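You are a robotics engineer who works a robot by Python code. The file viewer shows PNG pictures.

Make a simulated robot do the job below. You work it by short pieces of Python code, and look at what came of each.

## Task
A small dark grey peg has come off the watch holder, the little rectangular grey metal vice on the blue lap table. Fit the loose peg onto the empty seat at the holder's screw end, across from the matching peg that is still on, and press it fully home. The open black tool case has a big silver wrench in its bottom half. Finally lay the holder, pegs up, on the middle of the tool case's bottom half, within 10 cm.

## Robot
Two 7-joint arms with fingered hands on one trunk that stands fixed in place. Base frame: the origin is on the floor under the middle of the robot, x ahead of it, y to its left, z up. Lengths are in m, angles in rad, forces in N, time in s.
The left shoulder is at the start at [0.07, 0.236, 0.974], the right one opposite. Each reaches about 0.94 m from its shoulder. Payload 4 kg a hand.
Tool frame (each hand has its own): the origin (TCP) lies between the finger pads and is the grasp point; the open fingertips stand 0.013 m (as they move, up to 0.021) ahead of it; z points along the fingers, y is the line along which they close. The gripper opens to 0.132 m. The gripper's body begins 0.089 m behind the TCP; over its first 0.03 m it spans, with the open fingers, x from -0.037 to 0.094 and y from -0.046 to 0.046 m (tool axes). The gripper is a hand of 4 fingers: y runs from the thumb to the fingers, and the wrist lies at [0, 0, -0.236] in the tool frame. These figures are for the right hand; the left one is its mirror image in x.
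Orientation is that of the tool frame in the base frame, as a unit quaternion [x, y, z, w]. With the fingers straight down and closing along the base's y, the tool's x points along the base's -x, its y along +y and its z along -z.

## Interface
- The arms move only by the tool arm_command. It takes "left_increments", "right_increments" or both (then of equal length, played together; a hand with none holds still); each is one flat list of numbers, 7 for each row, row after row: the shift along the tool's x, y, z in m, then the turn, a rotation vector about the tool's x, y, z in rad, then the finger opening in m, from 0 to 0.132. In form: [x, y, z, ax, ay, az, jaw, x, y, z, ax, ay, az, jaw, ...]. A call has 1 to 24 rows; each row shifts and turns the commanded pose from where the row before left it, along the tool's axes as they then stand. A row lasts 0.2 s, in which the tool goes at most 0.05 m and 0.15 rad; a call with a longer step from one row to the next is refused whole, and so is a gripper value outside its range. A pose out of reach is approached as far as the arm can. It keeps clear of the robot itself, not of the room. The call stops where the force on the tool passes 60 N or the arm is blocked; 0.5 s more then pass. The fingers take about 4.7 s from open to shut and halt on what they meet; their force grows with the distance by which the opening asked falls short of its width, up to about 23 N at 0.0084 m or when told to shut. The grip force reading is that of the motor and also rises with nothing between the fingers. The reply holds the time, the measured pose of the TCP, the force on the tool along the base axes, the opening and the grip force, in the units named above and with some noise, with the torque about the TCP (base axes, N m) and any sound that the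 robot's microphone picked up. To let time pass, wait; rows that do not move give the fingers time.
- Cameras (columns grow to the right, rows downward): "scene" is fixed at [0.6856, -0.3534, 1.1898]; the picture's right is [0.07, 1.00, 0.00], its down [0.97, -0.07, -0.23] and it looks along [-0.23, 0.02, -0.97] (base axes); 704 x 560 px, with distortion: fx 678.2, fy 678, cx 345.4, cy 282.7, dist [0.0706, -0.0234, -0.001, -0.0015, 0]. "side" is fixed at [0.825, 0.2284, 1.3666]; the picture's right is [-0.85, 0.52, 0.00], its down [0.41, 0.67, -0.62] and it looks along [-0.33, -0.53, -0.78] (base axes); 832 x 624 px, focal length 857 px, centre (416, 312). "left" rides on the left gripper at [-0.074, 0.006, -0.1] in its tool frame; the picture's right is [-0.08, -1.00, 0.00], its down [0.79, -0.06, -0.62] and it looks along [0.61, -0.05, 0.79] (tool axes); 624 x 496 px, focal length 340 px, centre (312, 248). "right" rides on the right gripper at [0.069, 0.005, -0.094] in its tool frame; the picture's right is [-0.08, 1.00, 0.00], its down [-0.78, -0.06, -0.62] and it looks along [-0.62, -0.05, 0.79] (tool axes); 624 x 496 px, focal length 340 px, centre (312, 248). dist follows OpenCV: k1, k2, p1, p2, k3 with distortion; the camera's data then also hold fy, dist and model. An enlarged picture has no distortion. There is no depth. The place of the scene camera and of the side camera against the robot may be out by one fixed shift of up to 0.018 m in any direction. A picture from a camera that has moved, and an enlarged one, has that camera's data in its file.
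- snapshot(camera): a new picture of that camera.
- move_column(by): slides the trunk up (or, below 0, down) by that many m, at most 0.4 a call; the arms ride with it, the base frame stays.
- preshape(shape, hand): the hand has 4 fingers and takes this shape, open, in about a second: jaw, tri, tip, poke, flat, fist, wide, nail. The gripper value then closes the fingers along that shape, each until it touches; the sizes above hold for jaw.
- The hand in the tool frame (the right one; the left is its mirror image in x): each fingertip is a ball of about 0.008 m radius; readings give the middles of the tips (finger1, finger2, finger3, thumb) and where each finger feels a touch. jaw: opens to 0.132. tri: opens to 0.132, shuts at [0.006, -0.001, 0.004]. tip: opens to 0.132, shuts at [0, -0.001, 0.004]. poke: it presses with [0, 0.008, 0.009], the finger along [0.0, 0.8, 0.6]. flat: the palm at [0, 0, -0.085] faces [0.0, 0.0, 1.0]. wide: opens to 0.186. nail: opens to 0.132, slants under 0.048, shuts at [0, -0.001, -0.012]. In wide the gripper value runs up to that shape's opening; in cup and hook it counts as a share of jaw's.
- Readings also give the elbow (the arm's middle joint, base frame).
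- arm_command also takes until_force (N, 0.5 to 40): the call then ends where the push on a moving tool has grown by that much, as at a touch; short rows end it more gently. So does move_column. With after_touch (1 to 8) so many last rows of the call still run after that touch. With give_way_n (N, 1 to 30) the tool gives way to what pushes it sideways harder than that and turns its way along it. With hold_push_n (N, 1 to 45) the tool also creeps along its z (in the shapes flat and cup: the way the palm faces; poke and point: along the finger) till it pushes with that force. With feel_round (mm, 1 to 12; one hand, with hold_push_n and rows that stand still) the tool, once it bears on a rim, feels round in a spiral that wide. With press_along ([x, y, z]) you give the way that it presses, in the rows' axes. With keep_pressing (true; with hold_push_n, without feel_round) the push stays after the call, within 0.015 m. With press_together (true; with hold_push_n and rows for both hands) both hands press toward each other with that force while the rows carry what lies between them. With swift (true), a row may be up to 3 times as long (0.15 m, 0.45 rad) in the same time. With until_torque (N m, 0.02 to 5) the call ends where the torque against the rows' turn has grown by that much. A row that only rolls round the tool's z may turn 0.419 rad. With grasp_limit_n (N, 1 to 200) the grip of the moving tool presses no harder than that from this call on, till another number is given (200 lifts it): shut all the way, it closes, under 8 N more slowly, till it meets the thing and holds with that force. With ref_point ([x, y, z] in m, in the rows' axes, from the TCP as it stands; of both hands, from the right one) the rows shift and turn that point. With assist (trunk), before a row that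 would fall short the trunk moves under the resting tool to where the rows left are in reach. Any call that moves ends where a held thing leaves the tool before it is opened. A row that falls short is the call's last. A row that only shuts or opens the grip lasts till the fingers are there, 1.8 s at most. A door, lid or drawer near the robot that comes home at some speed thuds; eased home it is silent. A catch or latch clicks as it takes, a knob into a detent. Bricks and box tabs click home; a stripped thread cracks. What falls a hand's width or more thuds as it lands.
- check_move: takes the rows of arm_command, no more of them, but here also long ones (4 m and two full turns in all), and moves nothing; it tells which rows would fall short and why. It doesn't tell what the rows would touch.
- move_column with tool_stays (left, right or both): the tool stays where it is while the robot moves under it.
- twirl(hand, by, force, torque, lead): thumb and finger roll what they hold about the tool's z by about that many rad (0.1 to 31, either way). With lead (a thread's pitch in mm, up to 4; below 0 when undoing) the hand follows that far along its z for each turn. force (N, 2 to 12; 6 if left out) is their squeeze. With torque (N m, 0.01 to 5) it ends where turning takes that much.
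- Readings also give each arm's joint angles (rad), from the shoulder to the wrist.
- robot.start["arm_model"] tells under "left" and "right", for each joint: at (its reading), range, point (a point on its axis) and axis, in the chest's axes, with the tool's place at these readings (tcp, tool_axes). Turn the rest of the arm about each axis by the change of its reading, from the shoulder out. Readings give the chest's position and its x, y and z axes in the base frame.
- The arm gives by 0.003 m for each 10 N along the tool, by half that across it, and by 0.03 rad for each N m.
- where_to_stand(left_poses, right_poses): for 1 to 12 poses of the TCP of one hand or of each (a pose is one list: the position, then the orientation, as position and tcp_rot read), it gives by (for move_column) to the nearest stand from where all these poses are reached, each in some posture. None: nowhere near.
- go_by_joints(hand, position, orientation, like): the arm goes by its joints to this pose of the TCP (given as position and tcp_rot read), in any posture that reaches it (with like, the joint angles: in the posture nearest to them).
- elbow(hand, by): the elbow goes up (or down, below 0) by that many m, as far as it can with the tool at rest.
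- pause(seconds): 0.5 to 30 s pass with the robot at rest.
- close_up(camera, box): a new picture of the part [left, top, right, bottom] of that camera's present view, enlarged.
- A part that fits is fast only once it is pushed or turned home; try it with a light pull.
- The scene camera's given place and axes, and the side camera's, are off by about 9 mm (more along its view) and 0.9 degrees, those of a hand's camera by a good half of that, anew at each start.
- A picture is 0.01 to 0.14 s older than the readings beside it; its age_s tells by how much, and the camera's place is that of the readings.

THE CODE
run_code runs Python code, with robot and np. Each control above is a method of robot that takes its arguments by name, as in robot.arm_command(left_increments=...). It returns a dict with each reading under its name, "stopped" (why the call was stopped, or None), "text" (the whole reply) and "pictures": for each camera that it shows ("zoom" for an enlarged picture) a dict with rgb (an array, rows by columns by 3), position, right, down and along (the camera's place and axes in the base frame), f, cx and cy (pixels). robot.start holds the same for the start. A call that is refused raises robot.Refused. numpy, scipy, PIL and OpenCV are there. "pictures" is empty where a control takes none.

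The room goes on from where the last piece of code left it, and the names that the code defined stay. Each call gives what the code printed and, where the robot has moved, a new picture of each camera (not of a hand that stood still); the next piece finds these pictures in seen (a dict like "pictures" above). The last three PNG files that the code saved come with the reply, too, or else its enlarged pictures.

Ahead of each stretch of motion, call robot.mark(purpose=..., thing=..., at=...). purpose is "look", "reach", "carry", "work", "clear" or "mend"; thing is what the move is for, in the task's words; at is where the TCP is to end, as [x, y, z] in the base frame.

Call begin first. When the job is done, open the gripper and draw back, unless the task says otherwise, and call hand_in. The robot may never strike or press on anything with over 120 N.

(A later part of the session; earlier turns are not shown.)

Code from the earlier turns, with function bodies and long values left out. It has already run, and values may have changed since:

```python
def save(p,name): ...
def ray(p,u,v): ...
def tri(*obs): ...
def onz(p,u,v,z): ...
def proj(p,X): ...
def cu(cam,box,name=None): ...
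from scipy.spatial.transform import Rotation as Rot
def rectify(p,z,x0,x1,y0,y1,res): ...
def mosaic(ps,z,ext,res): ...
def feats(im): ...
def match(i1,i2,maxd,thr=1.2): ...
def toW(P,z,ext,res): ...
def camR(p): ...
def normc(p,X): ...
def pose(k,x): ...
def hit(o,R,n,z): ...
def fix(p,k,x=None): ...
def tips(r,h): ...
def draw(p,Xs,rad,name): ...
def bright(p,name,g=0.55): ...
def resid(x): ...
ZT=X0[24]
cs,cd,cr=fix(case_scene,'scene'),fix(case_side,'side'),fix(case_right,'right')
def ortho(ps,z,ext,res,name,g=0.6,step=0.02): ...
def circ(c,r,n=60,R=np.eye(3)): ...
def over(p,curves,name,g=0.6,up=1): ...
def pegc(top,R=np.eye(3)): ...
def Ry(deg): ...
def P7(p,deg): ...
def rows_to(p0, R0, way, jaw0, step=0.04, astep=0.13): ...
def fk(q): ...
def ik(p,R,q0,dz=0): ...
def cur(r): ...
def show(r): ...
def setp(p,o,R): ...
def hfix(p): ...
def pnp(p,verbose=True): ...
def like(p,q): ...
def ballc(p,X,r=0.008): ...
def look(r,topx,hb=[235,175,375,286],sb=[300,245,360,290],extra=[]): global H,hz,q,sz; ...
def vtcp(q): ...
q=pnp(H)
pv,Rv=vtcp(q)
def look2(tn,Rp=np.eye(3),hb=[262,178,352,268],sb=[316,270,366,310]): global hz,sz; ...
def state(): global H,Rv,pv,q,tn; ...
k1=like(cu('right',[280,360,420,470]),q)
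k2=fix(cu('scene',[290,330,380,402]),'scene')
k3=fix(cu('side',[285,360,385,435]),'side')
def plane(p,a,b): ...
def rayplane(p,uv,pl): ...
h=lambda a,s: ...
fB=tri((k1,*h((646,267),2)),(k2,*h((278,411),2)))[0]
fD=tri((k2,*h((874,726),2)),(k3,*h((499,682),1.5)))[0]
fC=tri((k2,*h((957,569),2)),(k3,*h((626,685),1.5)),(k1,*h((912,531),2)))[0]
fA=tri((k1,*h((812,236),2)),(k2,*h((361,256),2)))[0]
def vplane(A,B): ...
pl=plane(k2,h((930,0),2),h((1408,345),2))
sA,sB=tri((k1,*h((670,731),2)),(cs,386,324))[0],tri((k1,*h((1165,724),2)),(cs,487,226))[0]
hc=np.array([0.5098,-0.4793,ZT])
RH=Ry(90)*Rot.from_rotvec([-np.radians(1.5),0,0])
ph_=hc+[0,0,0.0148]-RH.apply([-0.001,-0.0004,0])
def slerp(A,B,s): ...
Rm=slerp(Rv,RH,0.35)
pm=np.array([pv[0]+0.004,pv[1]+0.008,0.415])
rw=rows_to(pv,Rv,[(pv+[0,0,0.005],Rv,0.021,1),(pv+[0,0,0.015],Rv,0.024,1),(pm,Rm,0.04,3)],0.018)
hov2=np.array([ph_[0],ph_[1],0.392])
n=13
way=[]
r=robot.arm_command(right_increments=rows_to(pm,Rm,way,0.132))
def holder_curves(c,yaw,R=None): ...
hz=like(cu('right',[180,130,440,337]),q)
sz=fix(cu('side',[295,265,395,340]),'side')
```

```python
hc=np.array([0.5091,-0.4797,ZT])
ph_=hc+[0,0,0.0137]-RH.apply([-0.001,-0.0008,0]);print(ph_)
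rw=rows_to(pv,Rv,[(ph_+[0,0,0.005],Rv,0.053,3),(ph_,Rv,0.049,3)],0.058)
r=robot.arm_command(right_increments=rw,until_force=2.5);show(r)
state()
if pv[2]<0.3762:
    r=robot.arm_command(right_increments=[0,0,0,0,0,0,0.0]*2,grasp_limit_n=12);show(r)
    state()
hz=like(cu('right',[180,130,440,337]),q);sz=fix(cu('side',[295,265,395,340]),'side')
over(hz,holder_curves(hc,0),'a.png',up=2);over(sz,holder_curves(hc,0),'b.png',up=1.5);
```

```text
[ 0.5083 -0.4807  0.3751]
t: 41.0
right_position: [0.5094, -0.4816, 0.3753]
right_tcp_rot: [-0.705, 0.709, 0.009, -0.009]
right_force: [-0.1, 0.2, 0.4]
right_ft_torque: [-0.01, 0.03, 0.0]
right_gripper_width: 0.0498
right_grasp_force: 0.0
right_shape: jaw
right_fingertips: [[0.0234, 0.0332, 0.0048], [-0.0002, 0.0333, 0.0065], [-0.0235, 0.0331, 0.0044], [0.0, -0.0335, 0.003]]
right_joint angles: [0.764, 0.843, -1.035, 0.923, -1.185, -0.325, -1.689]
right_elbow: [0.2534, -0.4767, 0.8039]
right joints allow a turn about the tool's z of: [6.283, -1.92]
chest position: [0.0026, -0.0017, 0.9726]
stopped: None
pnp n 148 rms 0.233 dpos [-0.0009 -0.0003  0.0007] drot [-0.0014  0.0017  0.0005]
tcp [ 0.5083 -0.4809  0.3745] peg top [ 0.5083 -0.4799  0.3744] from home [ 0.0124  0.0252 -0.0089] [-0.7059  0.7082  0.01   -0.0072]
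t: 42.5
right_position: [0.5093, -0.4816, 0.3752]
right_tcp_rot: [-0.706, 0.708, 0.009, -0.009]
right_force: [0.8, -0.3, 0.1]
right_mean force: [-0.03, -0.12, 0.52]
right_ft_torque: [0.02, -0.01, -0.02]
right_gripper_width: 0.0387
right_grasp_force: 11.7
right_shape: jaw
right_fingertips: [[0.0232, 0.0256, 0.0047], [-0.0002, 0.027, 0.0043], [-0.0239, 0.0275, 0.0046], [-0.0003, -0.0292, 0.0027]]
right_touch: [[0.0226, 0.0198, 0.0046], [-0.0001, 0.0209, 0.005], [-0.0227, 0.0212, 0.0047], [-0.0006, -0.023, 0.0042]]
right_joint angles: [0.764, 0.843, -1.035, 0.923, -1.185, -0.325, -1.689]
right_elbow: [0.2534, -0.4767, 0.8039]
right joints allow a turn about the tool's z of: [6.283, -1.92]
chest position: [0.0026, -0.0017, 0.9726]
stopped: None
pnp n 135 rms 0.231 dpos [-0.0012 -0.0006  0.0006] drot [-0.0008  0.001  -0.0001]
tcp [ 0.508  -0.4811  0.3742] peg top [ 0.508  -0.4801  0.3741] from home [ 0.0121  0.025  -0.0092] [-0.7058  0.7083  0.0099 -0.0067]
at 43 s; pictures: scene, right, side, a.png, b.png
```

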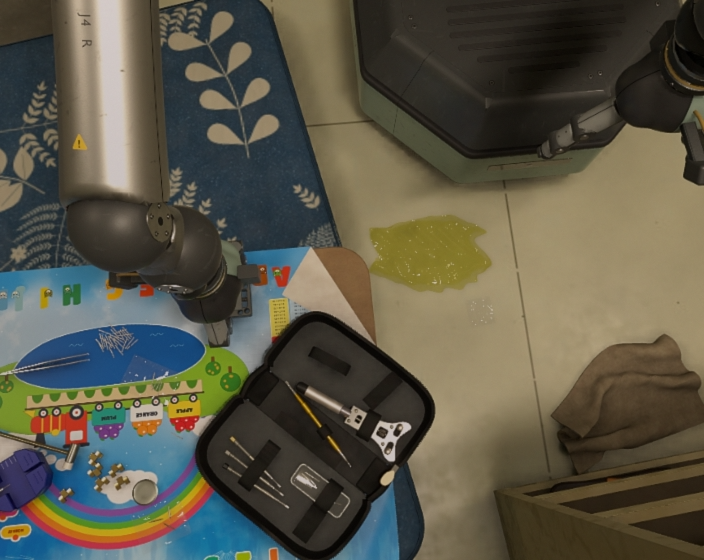

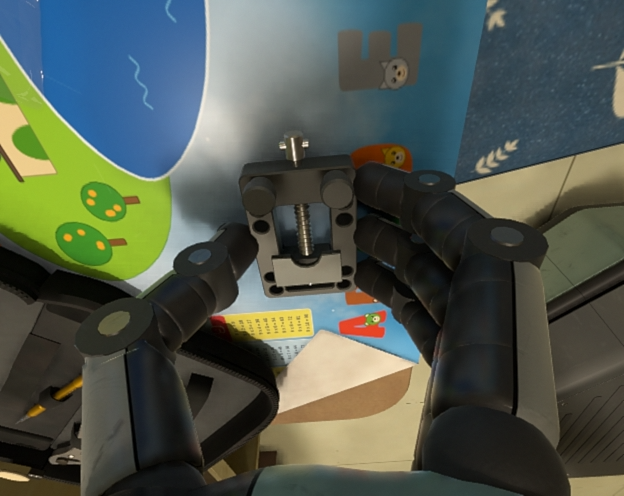

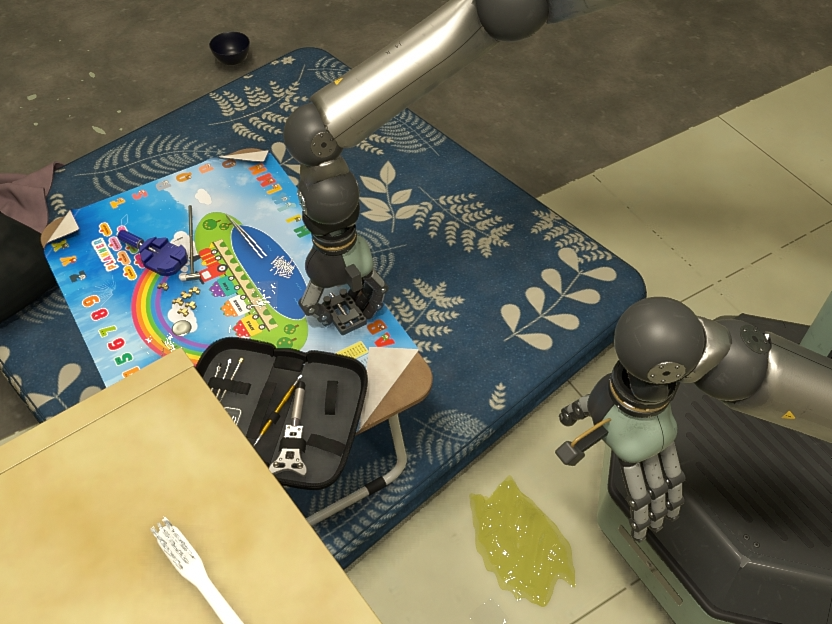

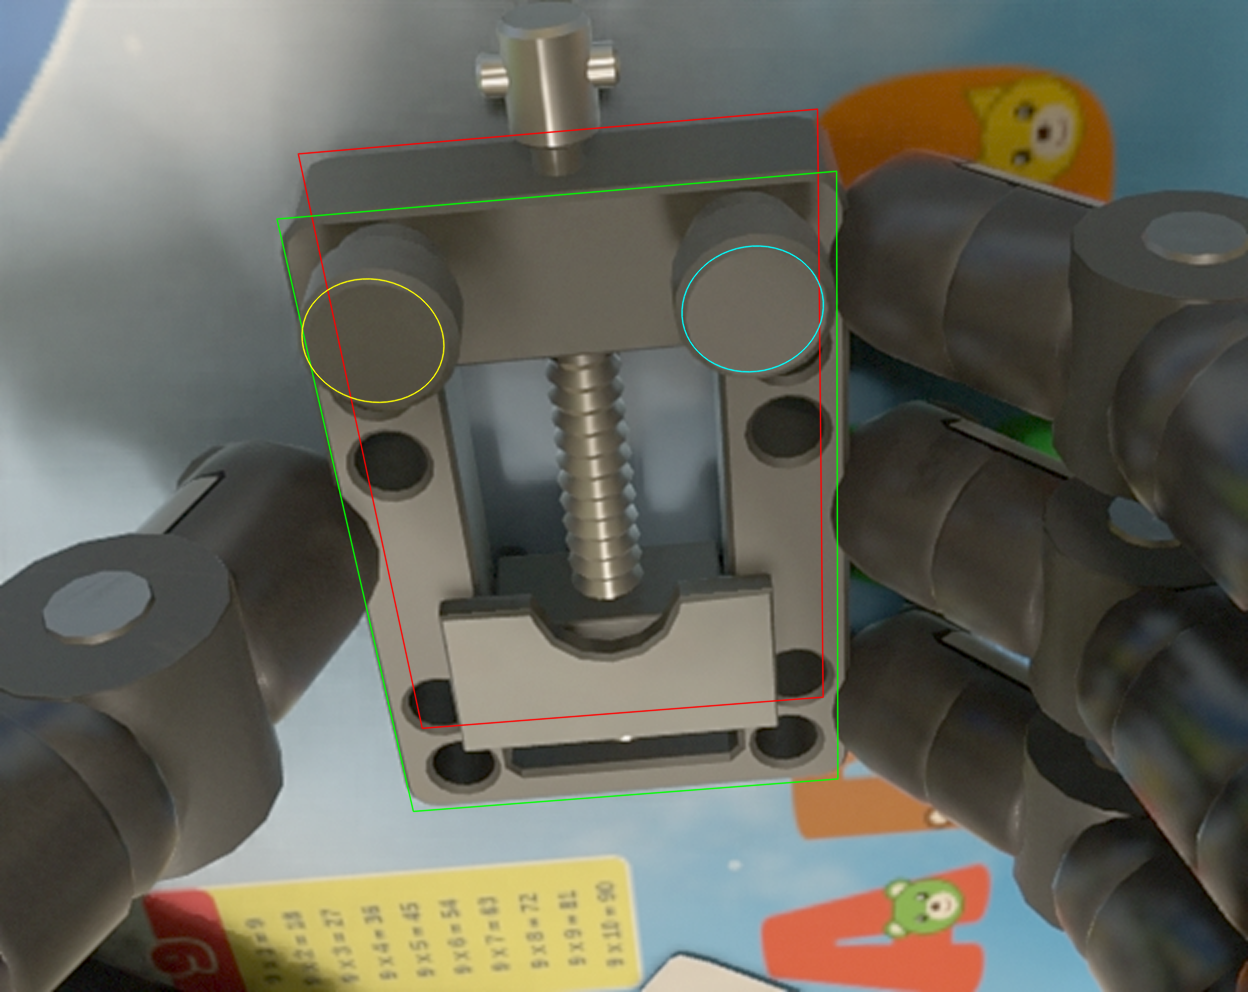

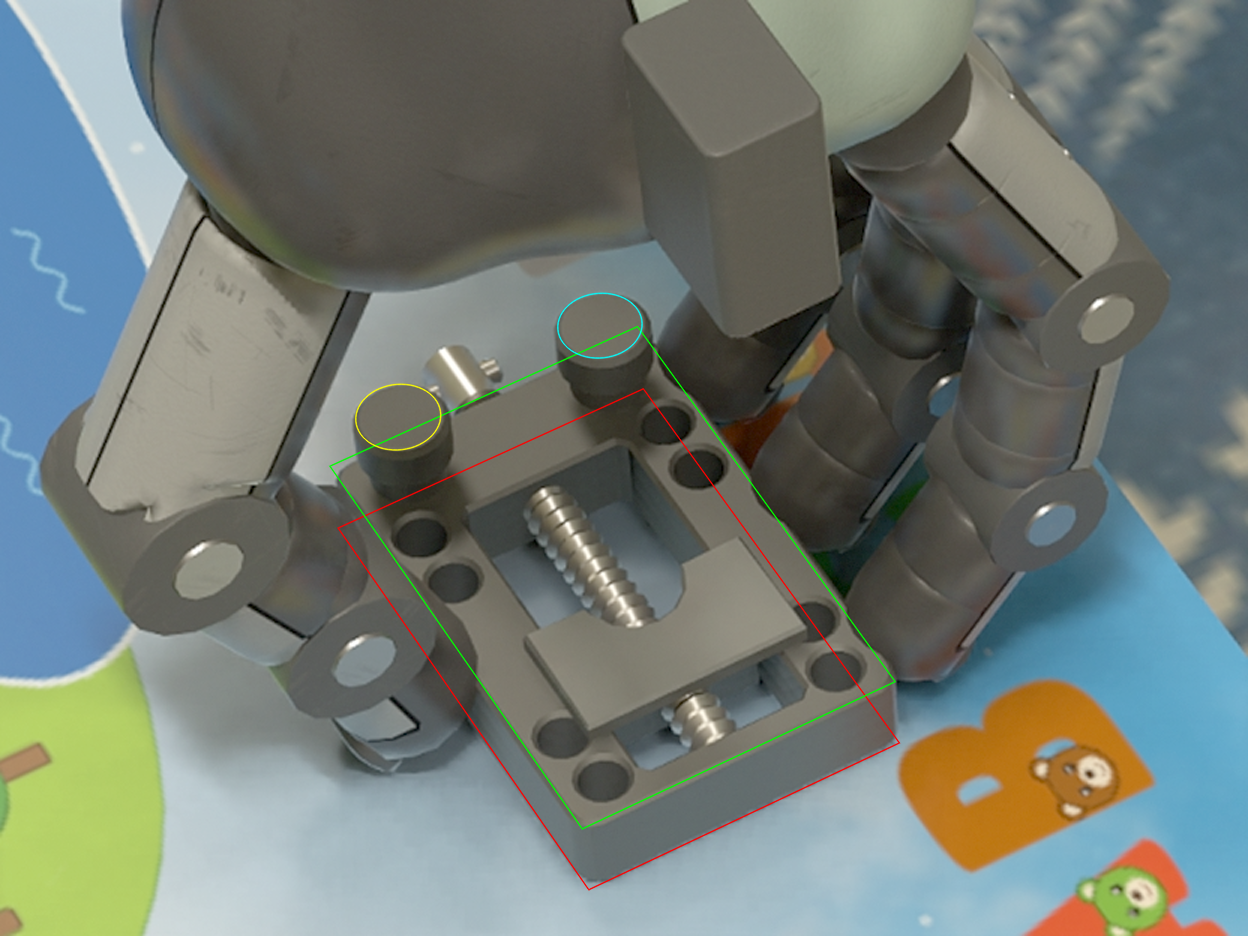

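```python
hc=np.array([0.5088,-0.4797,ZT])
h_t=Rv.inv().apply(hc-pv);h_R=Rv.inv()
Lc=np.array([0.5941,-0.3585,0]);mv=np.array([0.839,-0.545,0]);lv=np.array([0.545,0.839,0])
tgt=Lc+0.018*mv+0.003*lv+[0,0,0.3790]
Rt=Rot.from_rotvec(-lv*np.radians(3.2))*Rot.from_euler('z',57,degrees=True)
print('screw end dir',Rt.apply([0,-1,0]))
RP=Rt*Rv;pP=tgt-RP.apply(h_t);print(pP)
robot.mark(purpose='carry',thing='watch holder',at=[float(t) for t in pP])
way=[(pv+[0,0,0.005],Rv,0,1),(pv+[0,0,0.014],Rv,0,1),(pv+[0,0,0.025],Rv,0,1)]
n=13
zs_=[0.410,0.417,0.421,0.423,0.424,0.424,0.424,0.423,0.421,0.418,0.414,0.409,0.404]
for i in range(1,n+1):
    t=i/n;s=t*t*(3-2*t);p=pv+(pP-pv)*s;p[2]=zs_[i-1]
    way.append((p,slerp(Rv,RP,s),0,1))
way.append((pP+[0,0,0.008],RP,0,1))
rw=rows_to(pv,Rv,way,0)
ck=robot.check_move(right_increments=rw)['text'];print(ck)
if ck.startswith('every row'):
    r=robot.arm_command(right_increments=rw);show(r)
    state()
    def look3():
        global hn,Rn,hz,sz,cz
        hn=pv+Rv.apply(h_t);Rn=Rv*h_R;print('holder',hn,'err',hn-tgt,'up',Rn.apply([0,0,1]))
        hz=like(cu('right',[170,90,450,313]),q);sz=fix(cu('side',[255,355,385,452]),'side');cz=fix(cu('scene',[260,320,400,432]),'scene')
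        over(hz,holder_curves(hn,0,Rn),'a.png',up=2,g=0.5);over(sz,holder_curves(hn,0,Rn),'b.png',up=1.5,g=0.5)
    look3()
```

```text
screw end dir [ 0.8374 -0.5438  0.0558]
[ 0.611  -0.3668  0.3919]
every row is in reach
right fingertips at the last pose, as now bent (base frame): [[0.616, -0.401, 0.397], [0.597, -0.389, 0.396], [0.577, -0.376, 0.395], [0.627, -0.342, 0.396]]
t: 46.4
right_position: [0.6113, -0.3663, 0.3994]
right_tcp_rot: [0.958, -0.287, 0.019, 0.019]
right_force: [-0.1, -0.1, -1.1]
right_ft_torque: [0.01, 0.02, 0.03]
right_gripper_width: 0.0387
right_grasp_force: 12.1
right_shape: jaw
right_fingertips: [[0.0232, 0.0256, 0.0047], [0.0003, 0.0255, 0.0042], [-0.0239, 0.0275, 0.0046], [-0.0003, -0.0292, 0.0027]]
right_touch: [[0.0234, 0.02, 0.0053], [0.0008, 0.0202, 0.005], [-0.0234, 0.021, 0.0046], [0.0001, -0.0226, 0.0024]]
right_joint angles: [1.028, 0.55, -1.302, 0.733, -1.173, -0.325, -2.498]
right_elbow: [0.3406, -0.3908, 0.8191]
right joints allow a turn about the tool's z of: [6.283, -1.222]
chest position: [0.0037, -0.0022, 0.9734]
stopped: None
pnp n 39 rms 0.946 dpos [-0.0011 -0.001  -0.    ] drot [ 0.0079  0.0001 -0.0001]
tcp [ 0.6114 -0.3665  0.3995] peg top [ 0.6106 -0.3659  0.3994] from home [0.1147 0.1392 0.0161] [ 0.9576 -0.2871  0.0169  0.0154]
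holder [ 0.6112 -0.3653  0.3867] err [0.0004 0.0005 0.0077] up [-0.0402  0.022   0.999 ]
at 46 s; pictures: scene, right, side, a.png, b.png
```

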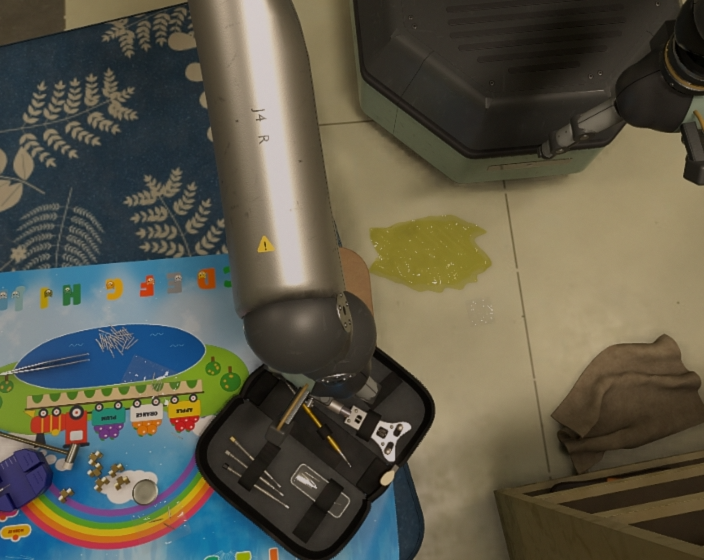

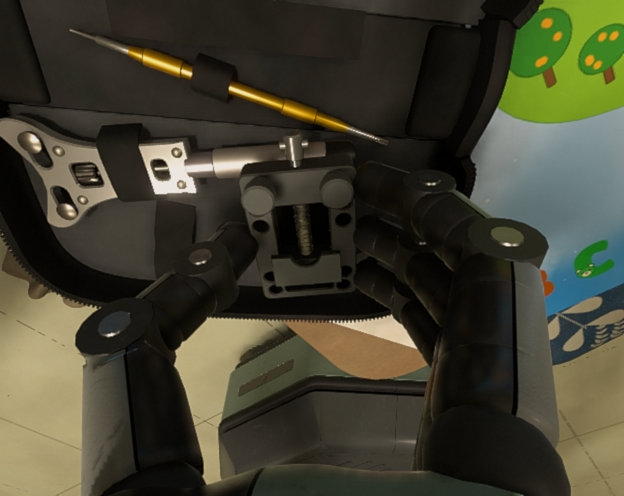

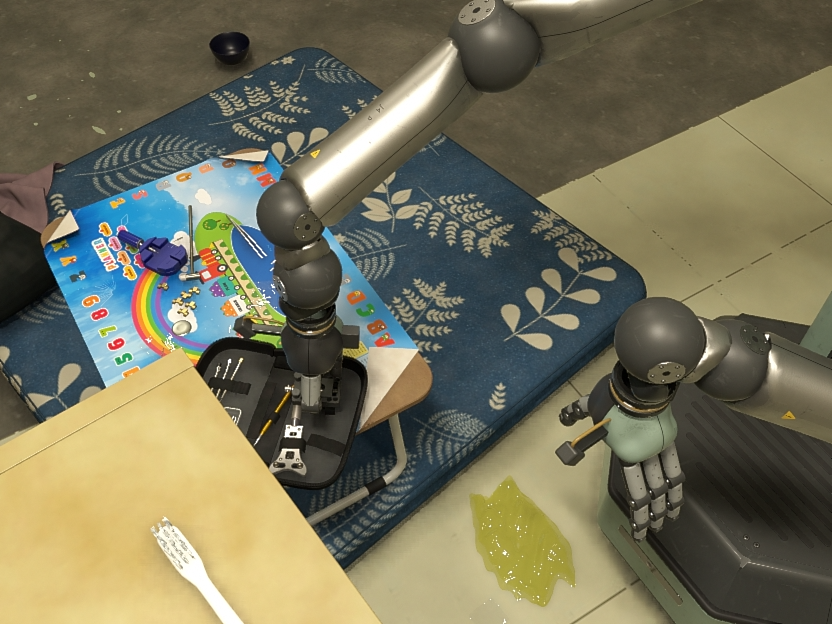

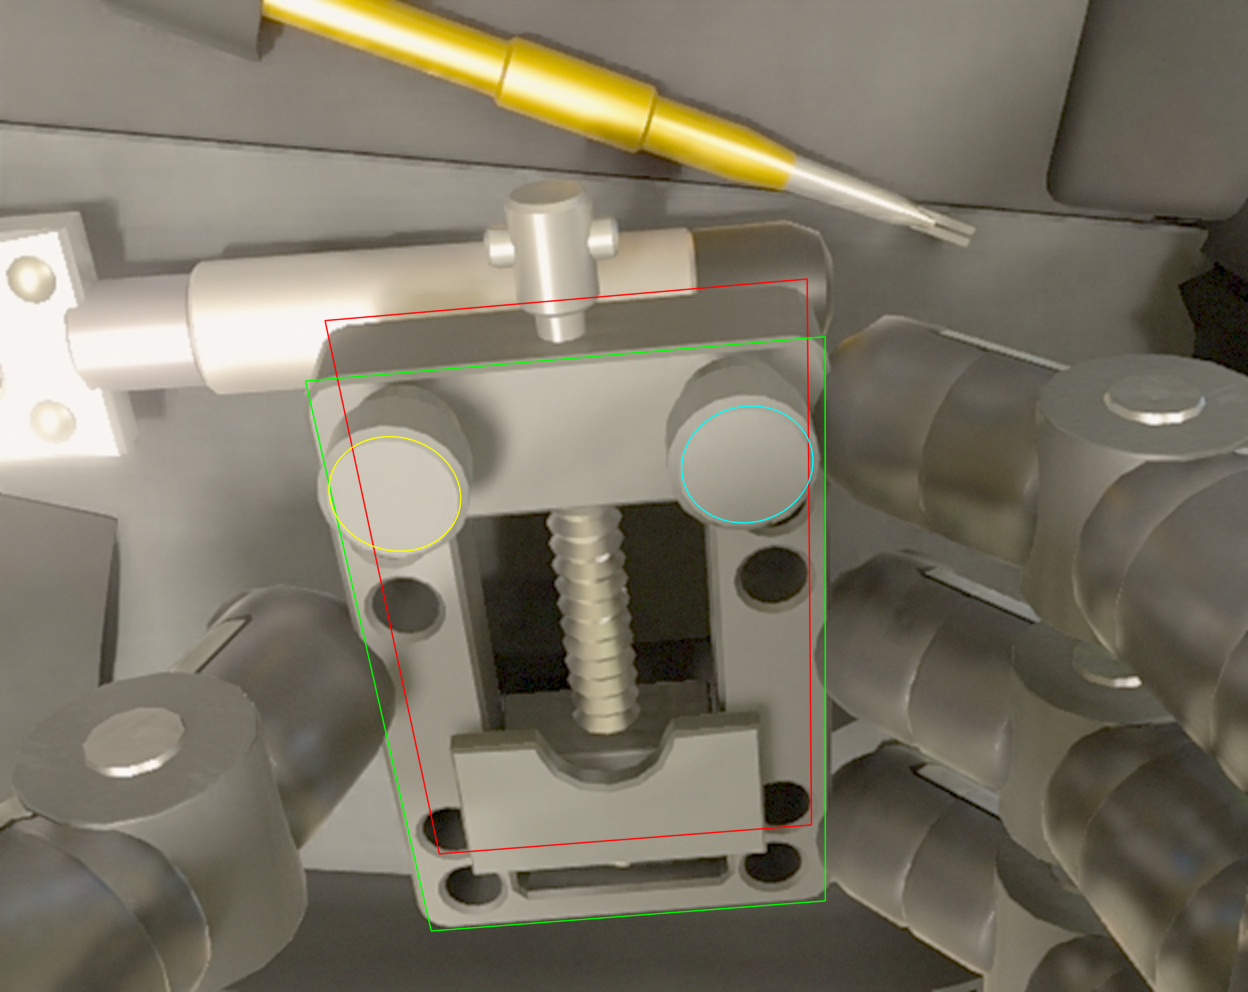

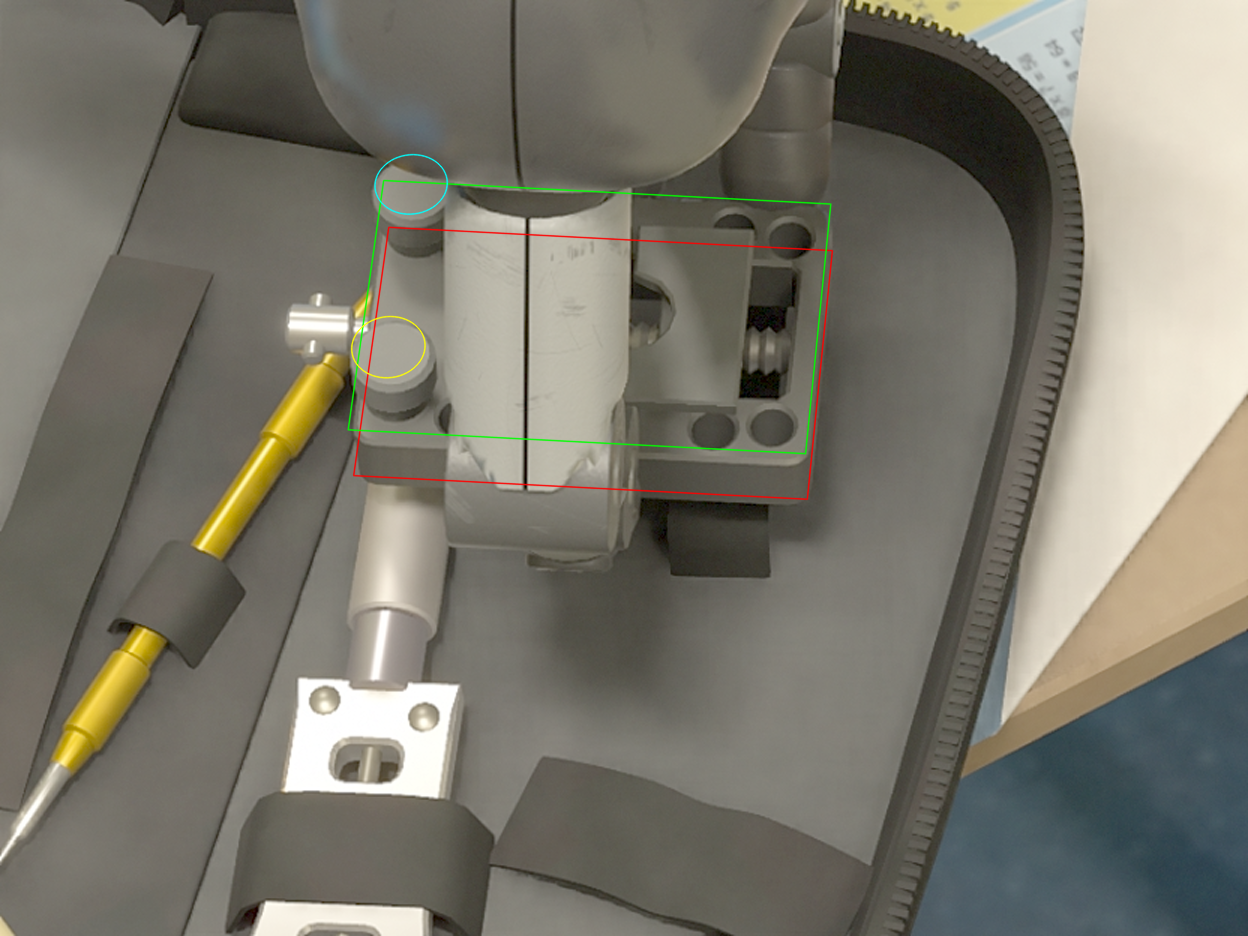

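```python
r_air=r
rw=rows_to(pv,Rv,[(pv-[0,0,0.005],Rv,0,2),(pv-[0,0,0.011],Rv,0,6)],0)
r=robot.arm_command(right_increments=rw,until_force=3);show(r)
state();look3()
F=np.array(r['right_force'])-r_air['right_force'];M=np.array(r['right_ft_torque']);print(F,'torque about l',M@lv,'about m',M@mv)
```

```text
t: 48.5
right_position: [0.6113, -0.3677, 0.3921]
right_tcp_rot: [0.958, -0.287, 0.019, 0.019]
right_force: [0.6, 0.2, -1.1]
right_ft_torque: [0.03, 0.0, -0.02]
right_gripper_width: 0.0387
right_grasp_force: 11.8
right_shape: jaw
right_fingertips: [[0.0232, 0.0256, 0.0047], [0.0003, 0.0255, 0.0042], [-0.0233, 0.0254, 0.0052], [-0.0003, -0.0292, 0.0027]]
right_touch: [[0.0237, 0.0202, 0.0049], [-0.0004, 0.0198, 0.0052], [-0.0224, 0.0201, 0.005], [0.0002, -0.0236, 0.0038]]
right_joint angles: [1.023, 0.534, -1.309, 0.702, -1.155, -0.314, -2.517]
right_elbow: [0.3438, -0.3838, 0.8191]
right joints allow a turn about the tool's z of: [6.283, -1.222]
chest position: [0.0037, -0.0022, 0.9733]
stopped in row 8 (right hand): the force on the tool changed by as much as was asked; the commanded pose now lies on the row's line, as far along as the tool got
stopped: stopped in row 8 (right hand): the force on the tool changed by as much as was asked; the commanded pose now lies on the row's line, as far along as the tool got
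pnp n 31 rms 0.296 dpos [-0.002   0.001   0.0015] drot [-0.0004 -0.004   0.0021]
tcp [ 0.611  -0.3663  0.3921] peg top [ 0.6102 -0.3658  0.392 ] from home [0.1143 0.1393 0.0087] [ 0.958  -0.2855  0.0191  0.0168]
holder [ 0.6108 -0.3652  0.3792] err [0.     0.0005 0.0002] up [-0.0435  0.026   0.9987]
[0.7 0.3 0. ] torque about l 0.01635 about m 0.025169999999999998
at 48 s; pictures: scene, right, side, a.png, b.png
```

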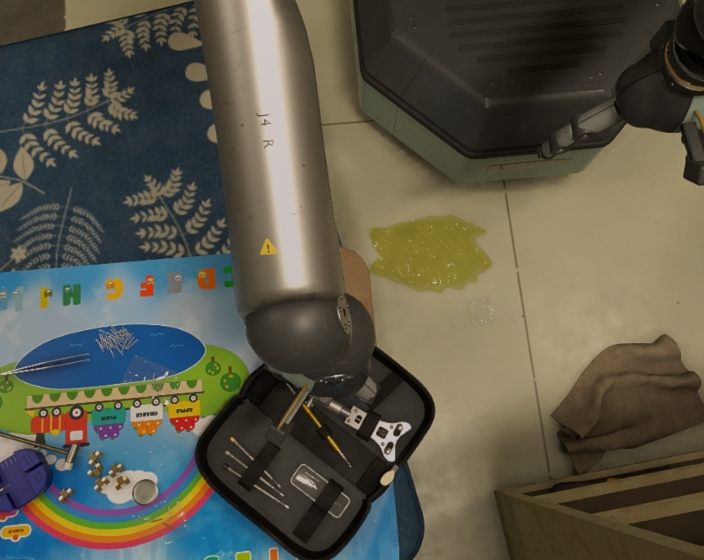

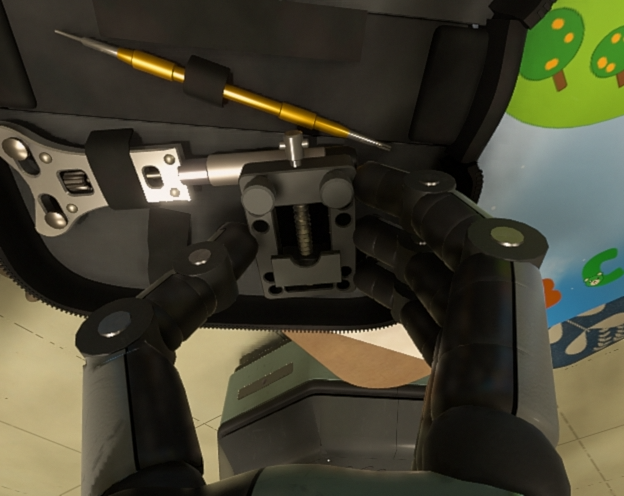

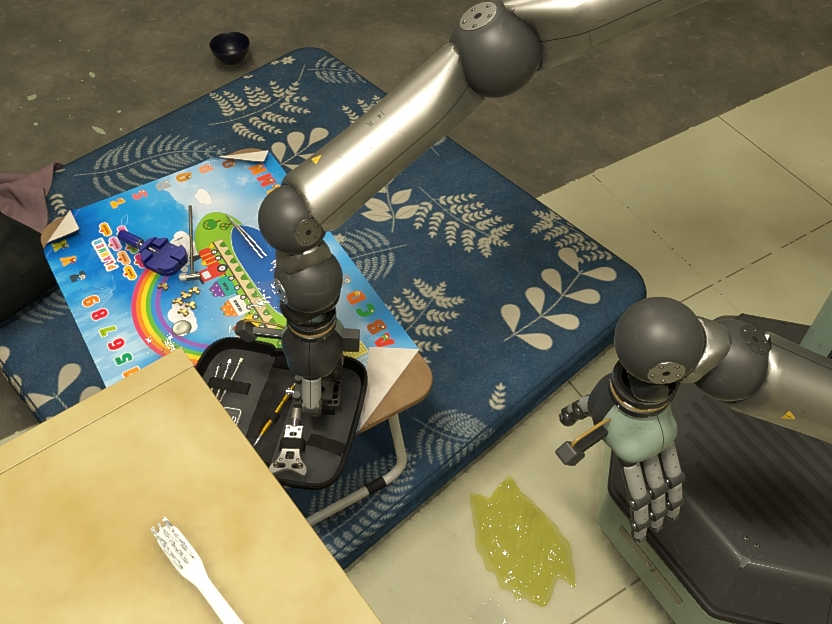

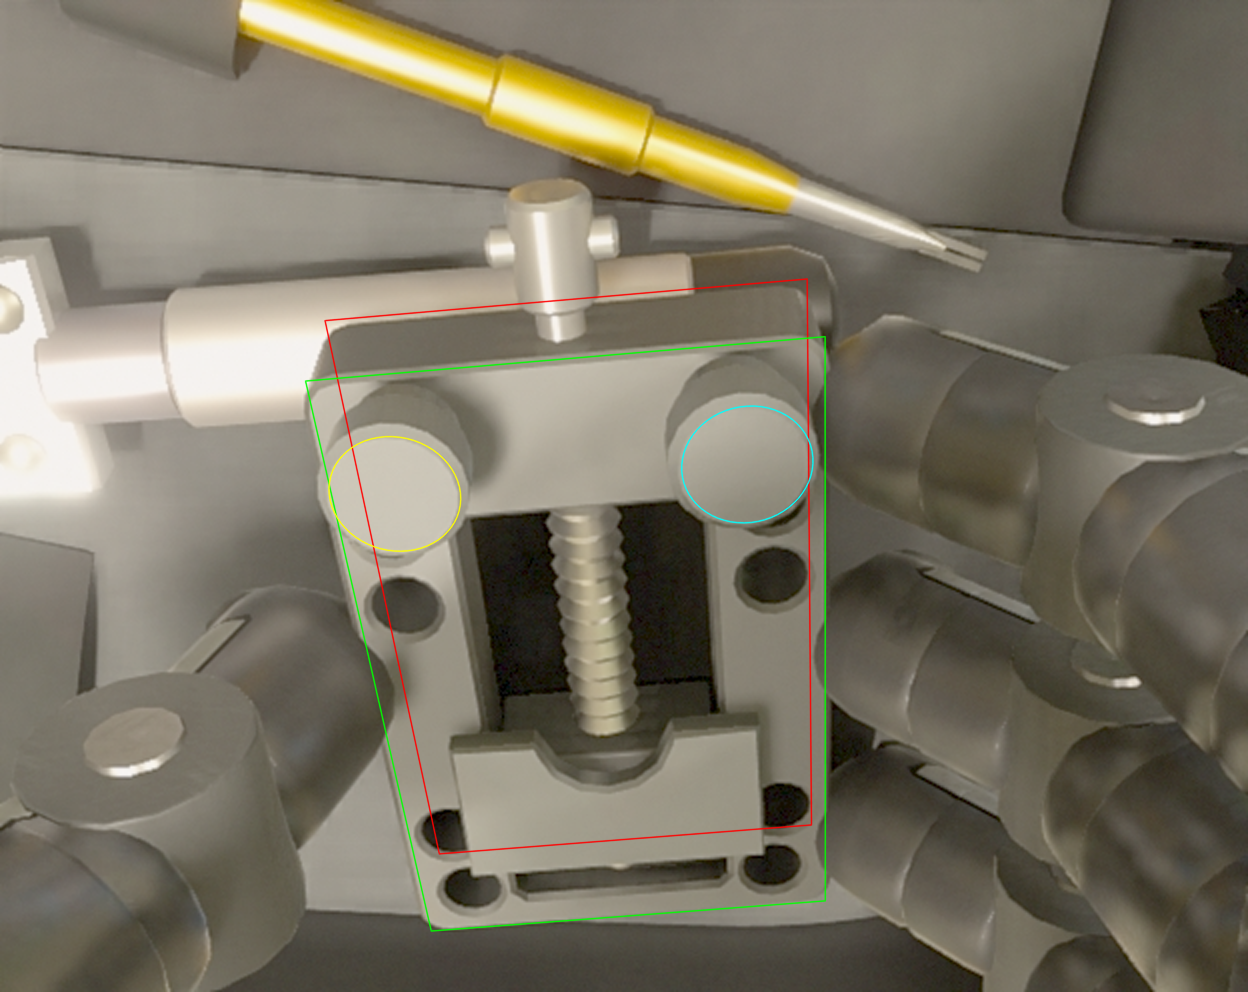

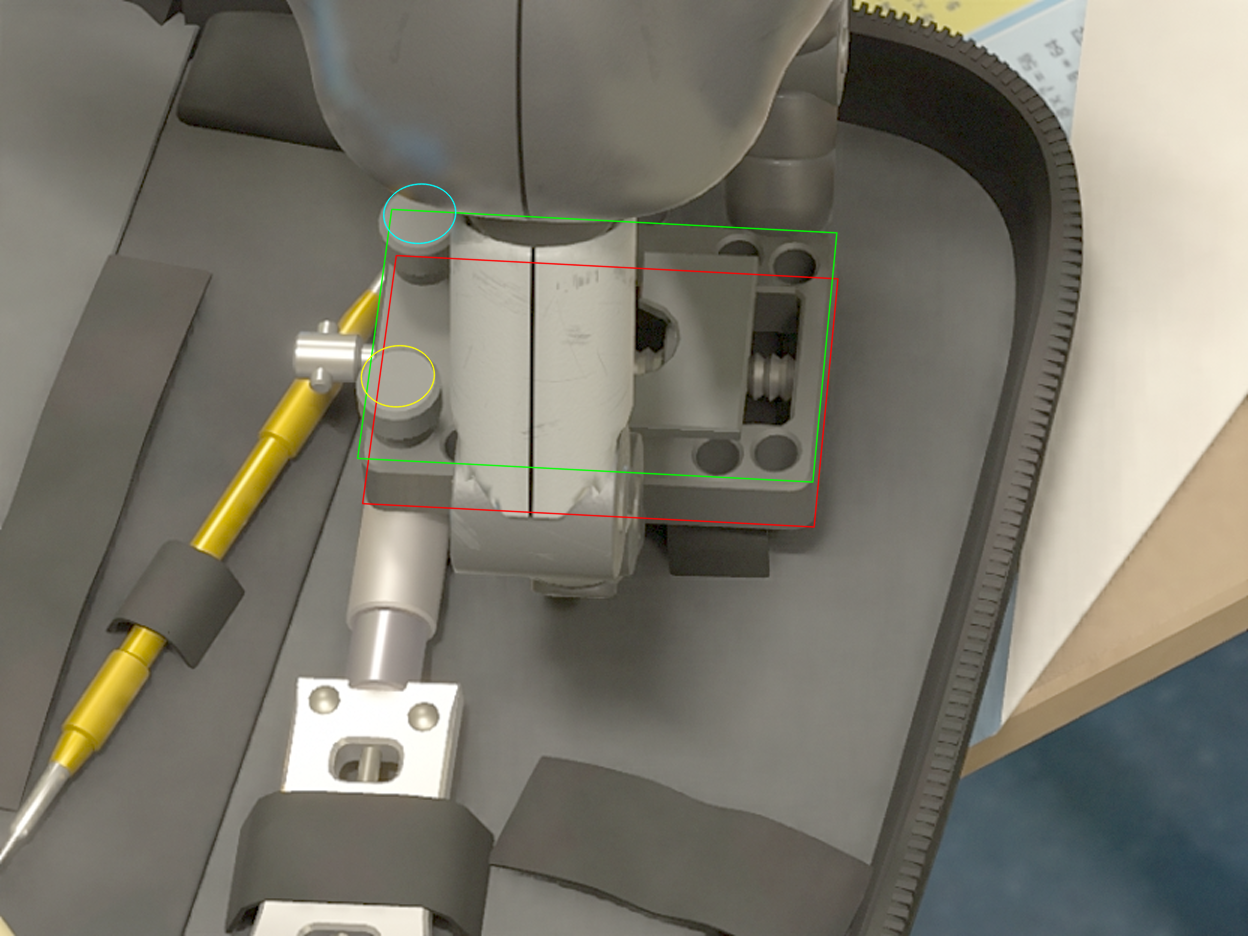

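```python
dn=[float(t) for t in Rv.inv().apply([0,0,-1])]
r=robot.arm_command(right_increments=[0,0,0,0,0,0,0.0]*4,hold_push_n=3,press_along=dn);show(r)
state();look3()
F=np.array(r['right_force'])-r_air['right_force'];M=np.array(r['right_ft_torque']);print(F,'torque about l',M@lv,'about m',M@mv,'handle-only would be',np.cross(0.025*mv,[0,0,F[2]])@lv)
```

```text
t: 49.5
right_position: [0.6113, -0.3676, 0.3917]
right_tcp_rot: [0.958, -0.287, 0.019, 0.019]
right_force: [-0.1, 1.4, 1.5]
right_mean force: [-0.2, -0.41, 1.69]
right_ft_torque: [0.02, -0.02, -0.01]
right_gripper_width: 0.0387
right_grasp_force: 12.1
right_shape: jaw
right_fingertips: [[0.0232, 0.0256, 0.0047], [0.0003, 0.0255, 0.0042], [-0.0231, 0.0268, 0.0056], [-0.0003, -0.0292, 0.0027]]
right_touch: [[0.0233, 0.0192, 0.0043], [0.0003, 0.0205, 0.0046], [-0.0225, 0.0207, 0.006], [-0.0008, -0.0232, 0.003]]
right_joint angles: [1.023, 0.534, -1.311, 0.698, -1.152, -0.312, -2.519]
right_elbow: [0.3438, -0.3838, 0.8191]
right joints allow a turn about the tool's z of: [6.283, -1.222]
chest position: [0.0035, -0.0021, 0.9734]
stopped: None
pnp n 38 rms 0.309 dpos [-0.002   0.0016  0.0017] drot [-0.0035 -0.0049  0.0023]
tcp [ 0.6111 -0.3659  0.3916] peg top [ 0.6103 -0.3654  0.3915] from home [0.1144 0.1397 0.0082] [ 0.9581 -0.2852  0.0203  0.0178]
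holder [ 0.611  -0.3649  0.3787] err [ 0.0001  0.0009 -0.0003] up [-0.0452  0.0284  0.9986]
[0.  1.5 2.6] torque about l -0.005879999999999998 about m 0.02768 handle-only would be -0.06506149
at 49 s; pictures: scene, side, a.png, b.png
```

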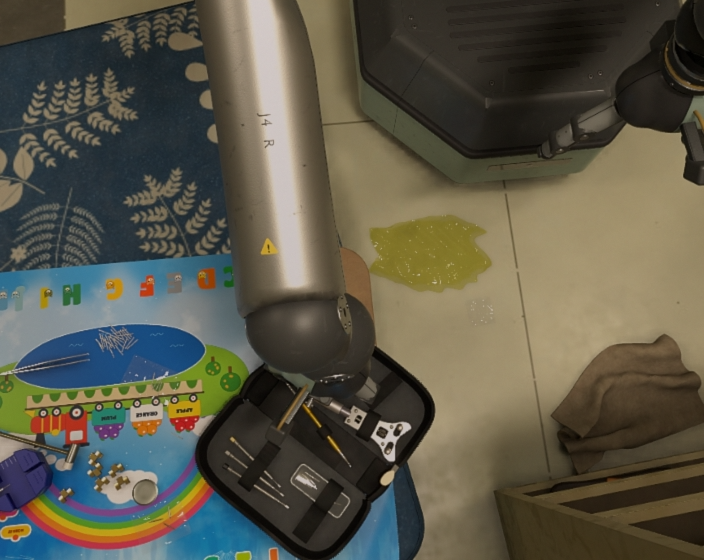

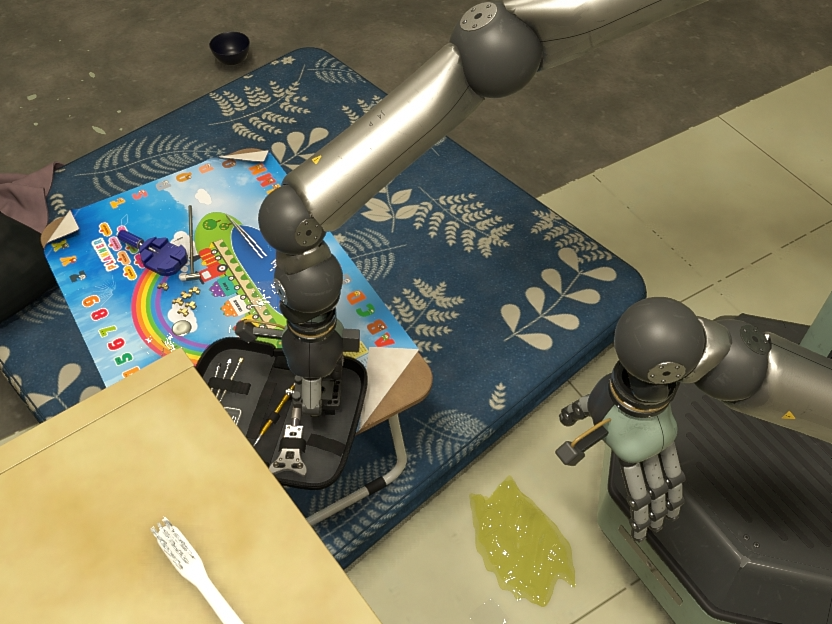

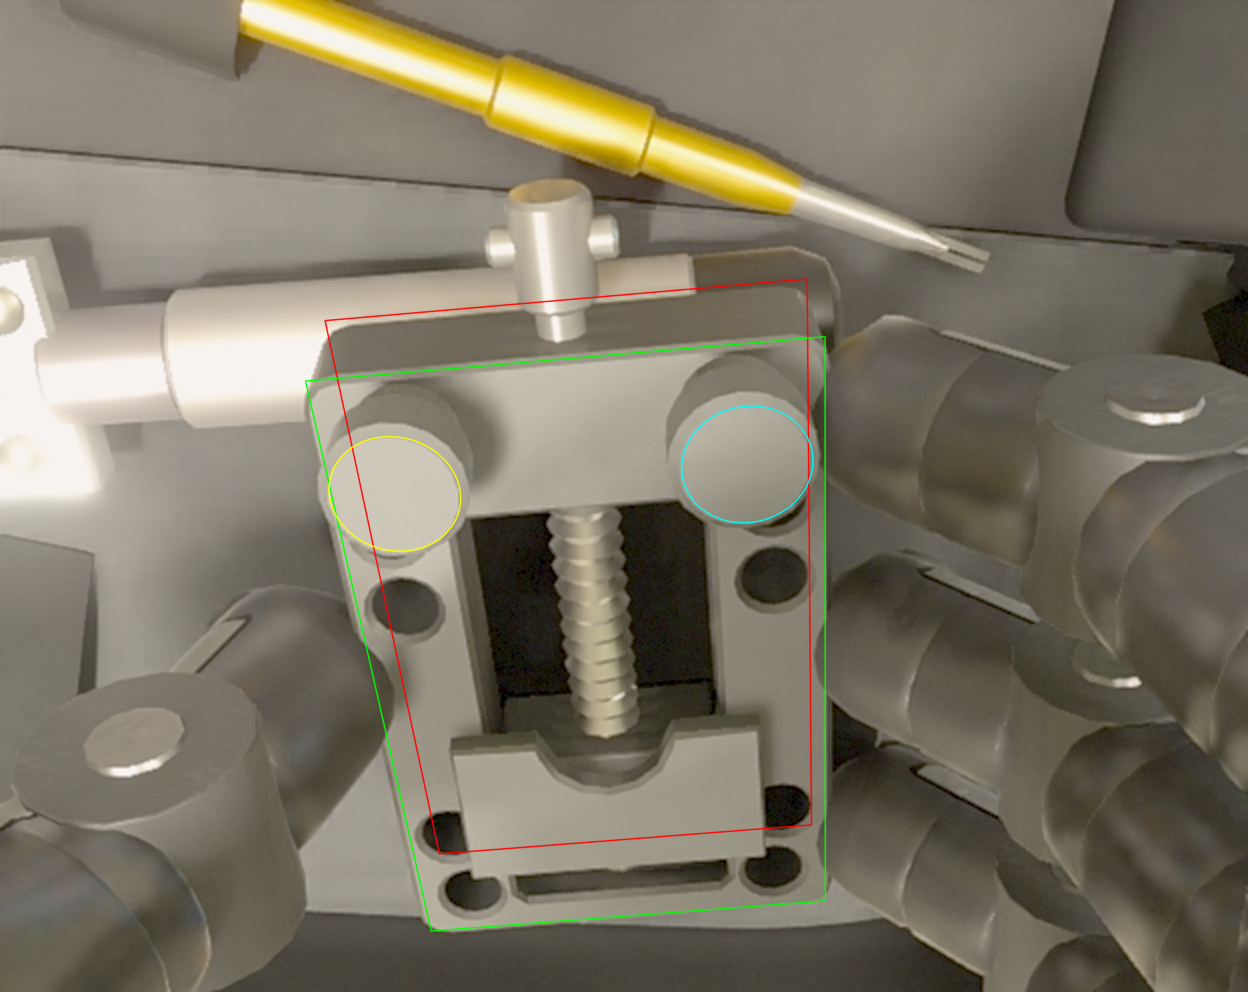

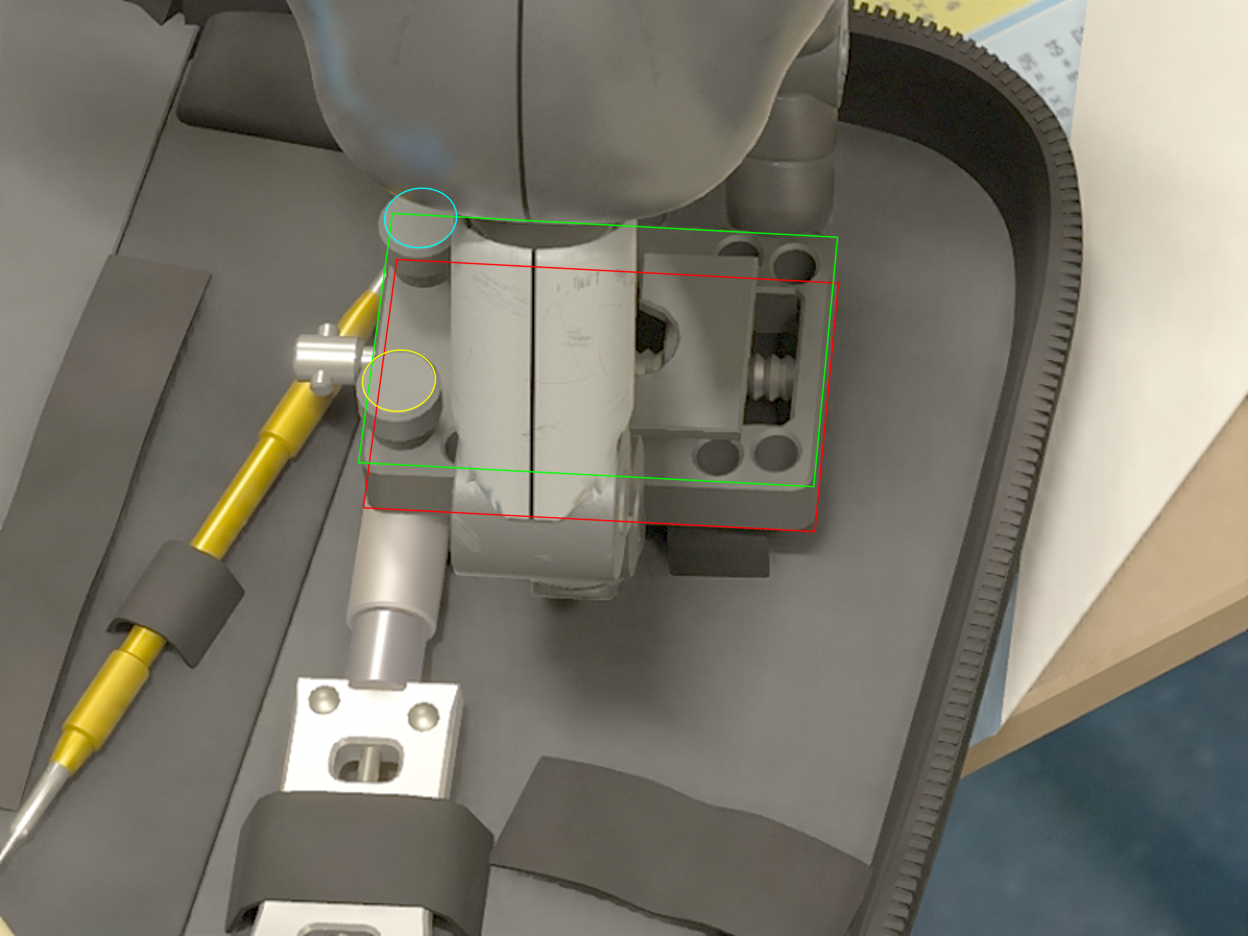

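```python
pend=np.array([0.50,-0.385,0.52])
robot.mark(purpose='clear',thing='watch holder',at=[float(t) for t in pend])
r=robot.arm_command(right_increments=[0,0,0,0,0,0,0.054]);show(r)
state();look3()
```

```text
t: 50.9
right_position: [0.61, -0.3658, 0.3888]
right_tcp_rot: [0.958, -0.287, 0.019, 0.019]
right_force: [0.6, -0.1, -0.3]
right_mean force: [0.0, 0.11, 0.95]
right_ft_torque: [0.01, -0.03, -0.01]
right_gripper_width: 0.0534
right_grasp_force: 0.0
right_shape: jaw
right_fingertips: [[0.0225, 0.035, 0.0047], [0.0004, 0.0343, 0.0047], [-0.0227, 0.0343, 0.005], [0.0003, -0.0369, 0.0033]]
right_joint angles: [1.021, 0.531, -1.311, 0.695, -1.15, -0.312, -2.519]
right_elbow: [0.343, -0.3858, 0.8125]
right joints allow a turn about the tool's z of: [6.283, -1.222]
chest position: [0.0037, -0.0022, 0.9734]
stopped: None
pnp n 36 rms 2.183 dpos [-0.0005 -0.0009 -0.0007] drot [-0.0037  0.0051 -0.0028]
tcp [ 0.611  -0.3662  0.388 ] peg top [ 0.6102 -0.3656  0.3879] from home [0.1143 0.1395 0.0046] [ 0.9575 -0.2872  0.0164  0.0207]
holder [ 0.6107 -0.3652  0.3752] err [-0.0001  0.0006 -0.0038] up [-0.0361  0.0319  0.9988]
at 51 s; pictures: scene, right, side, a.png, b.png
```

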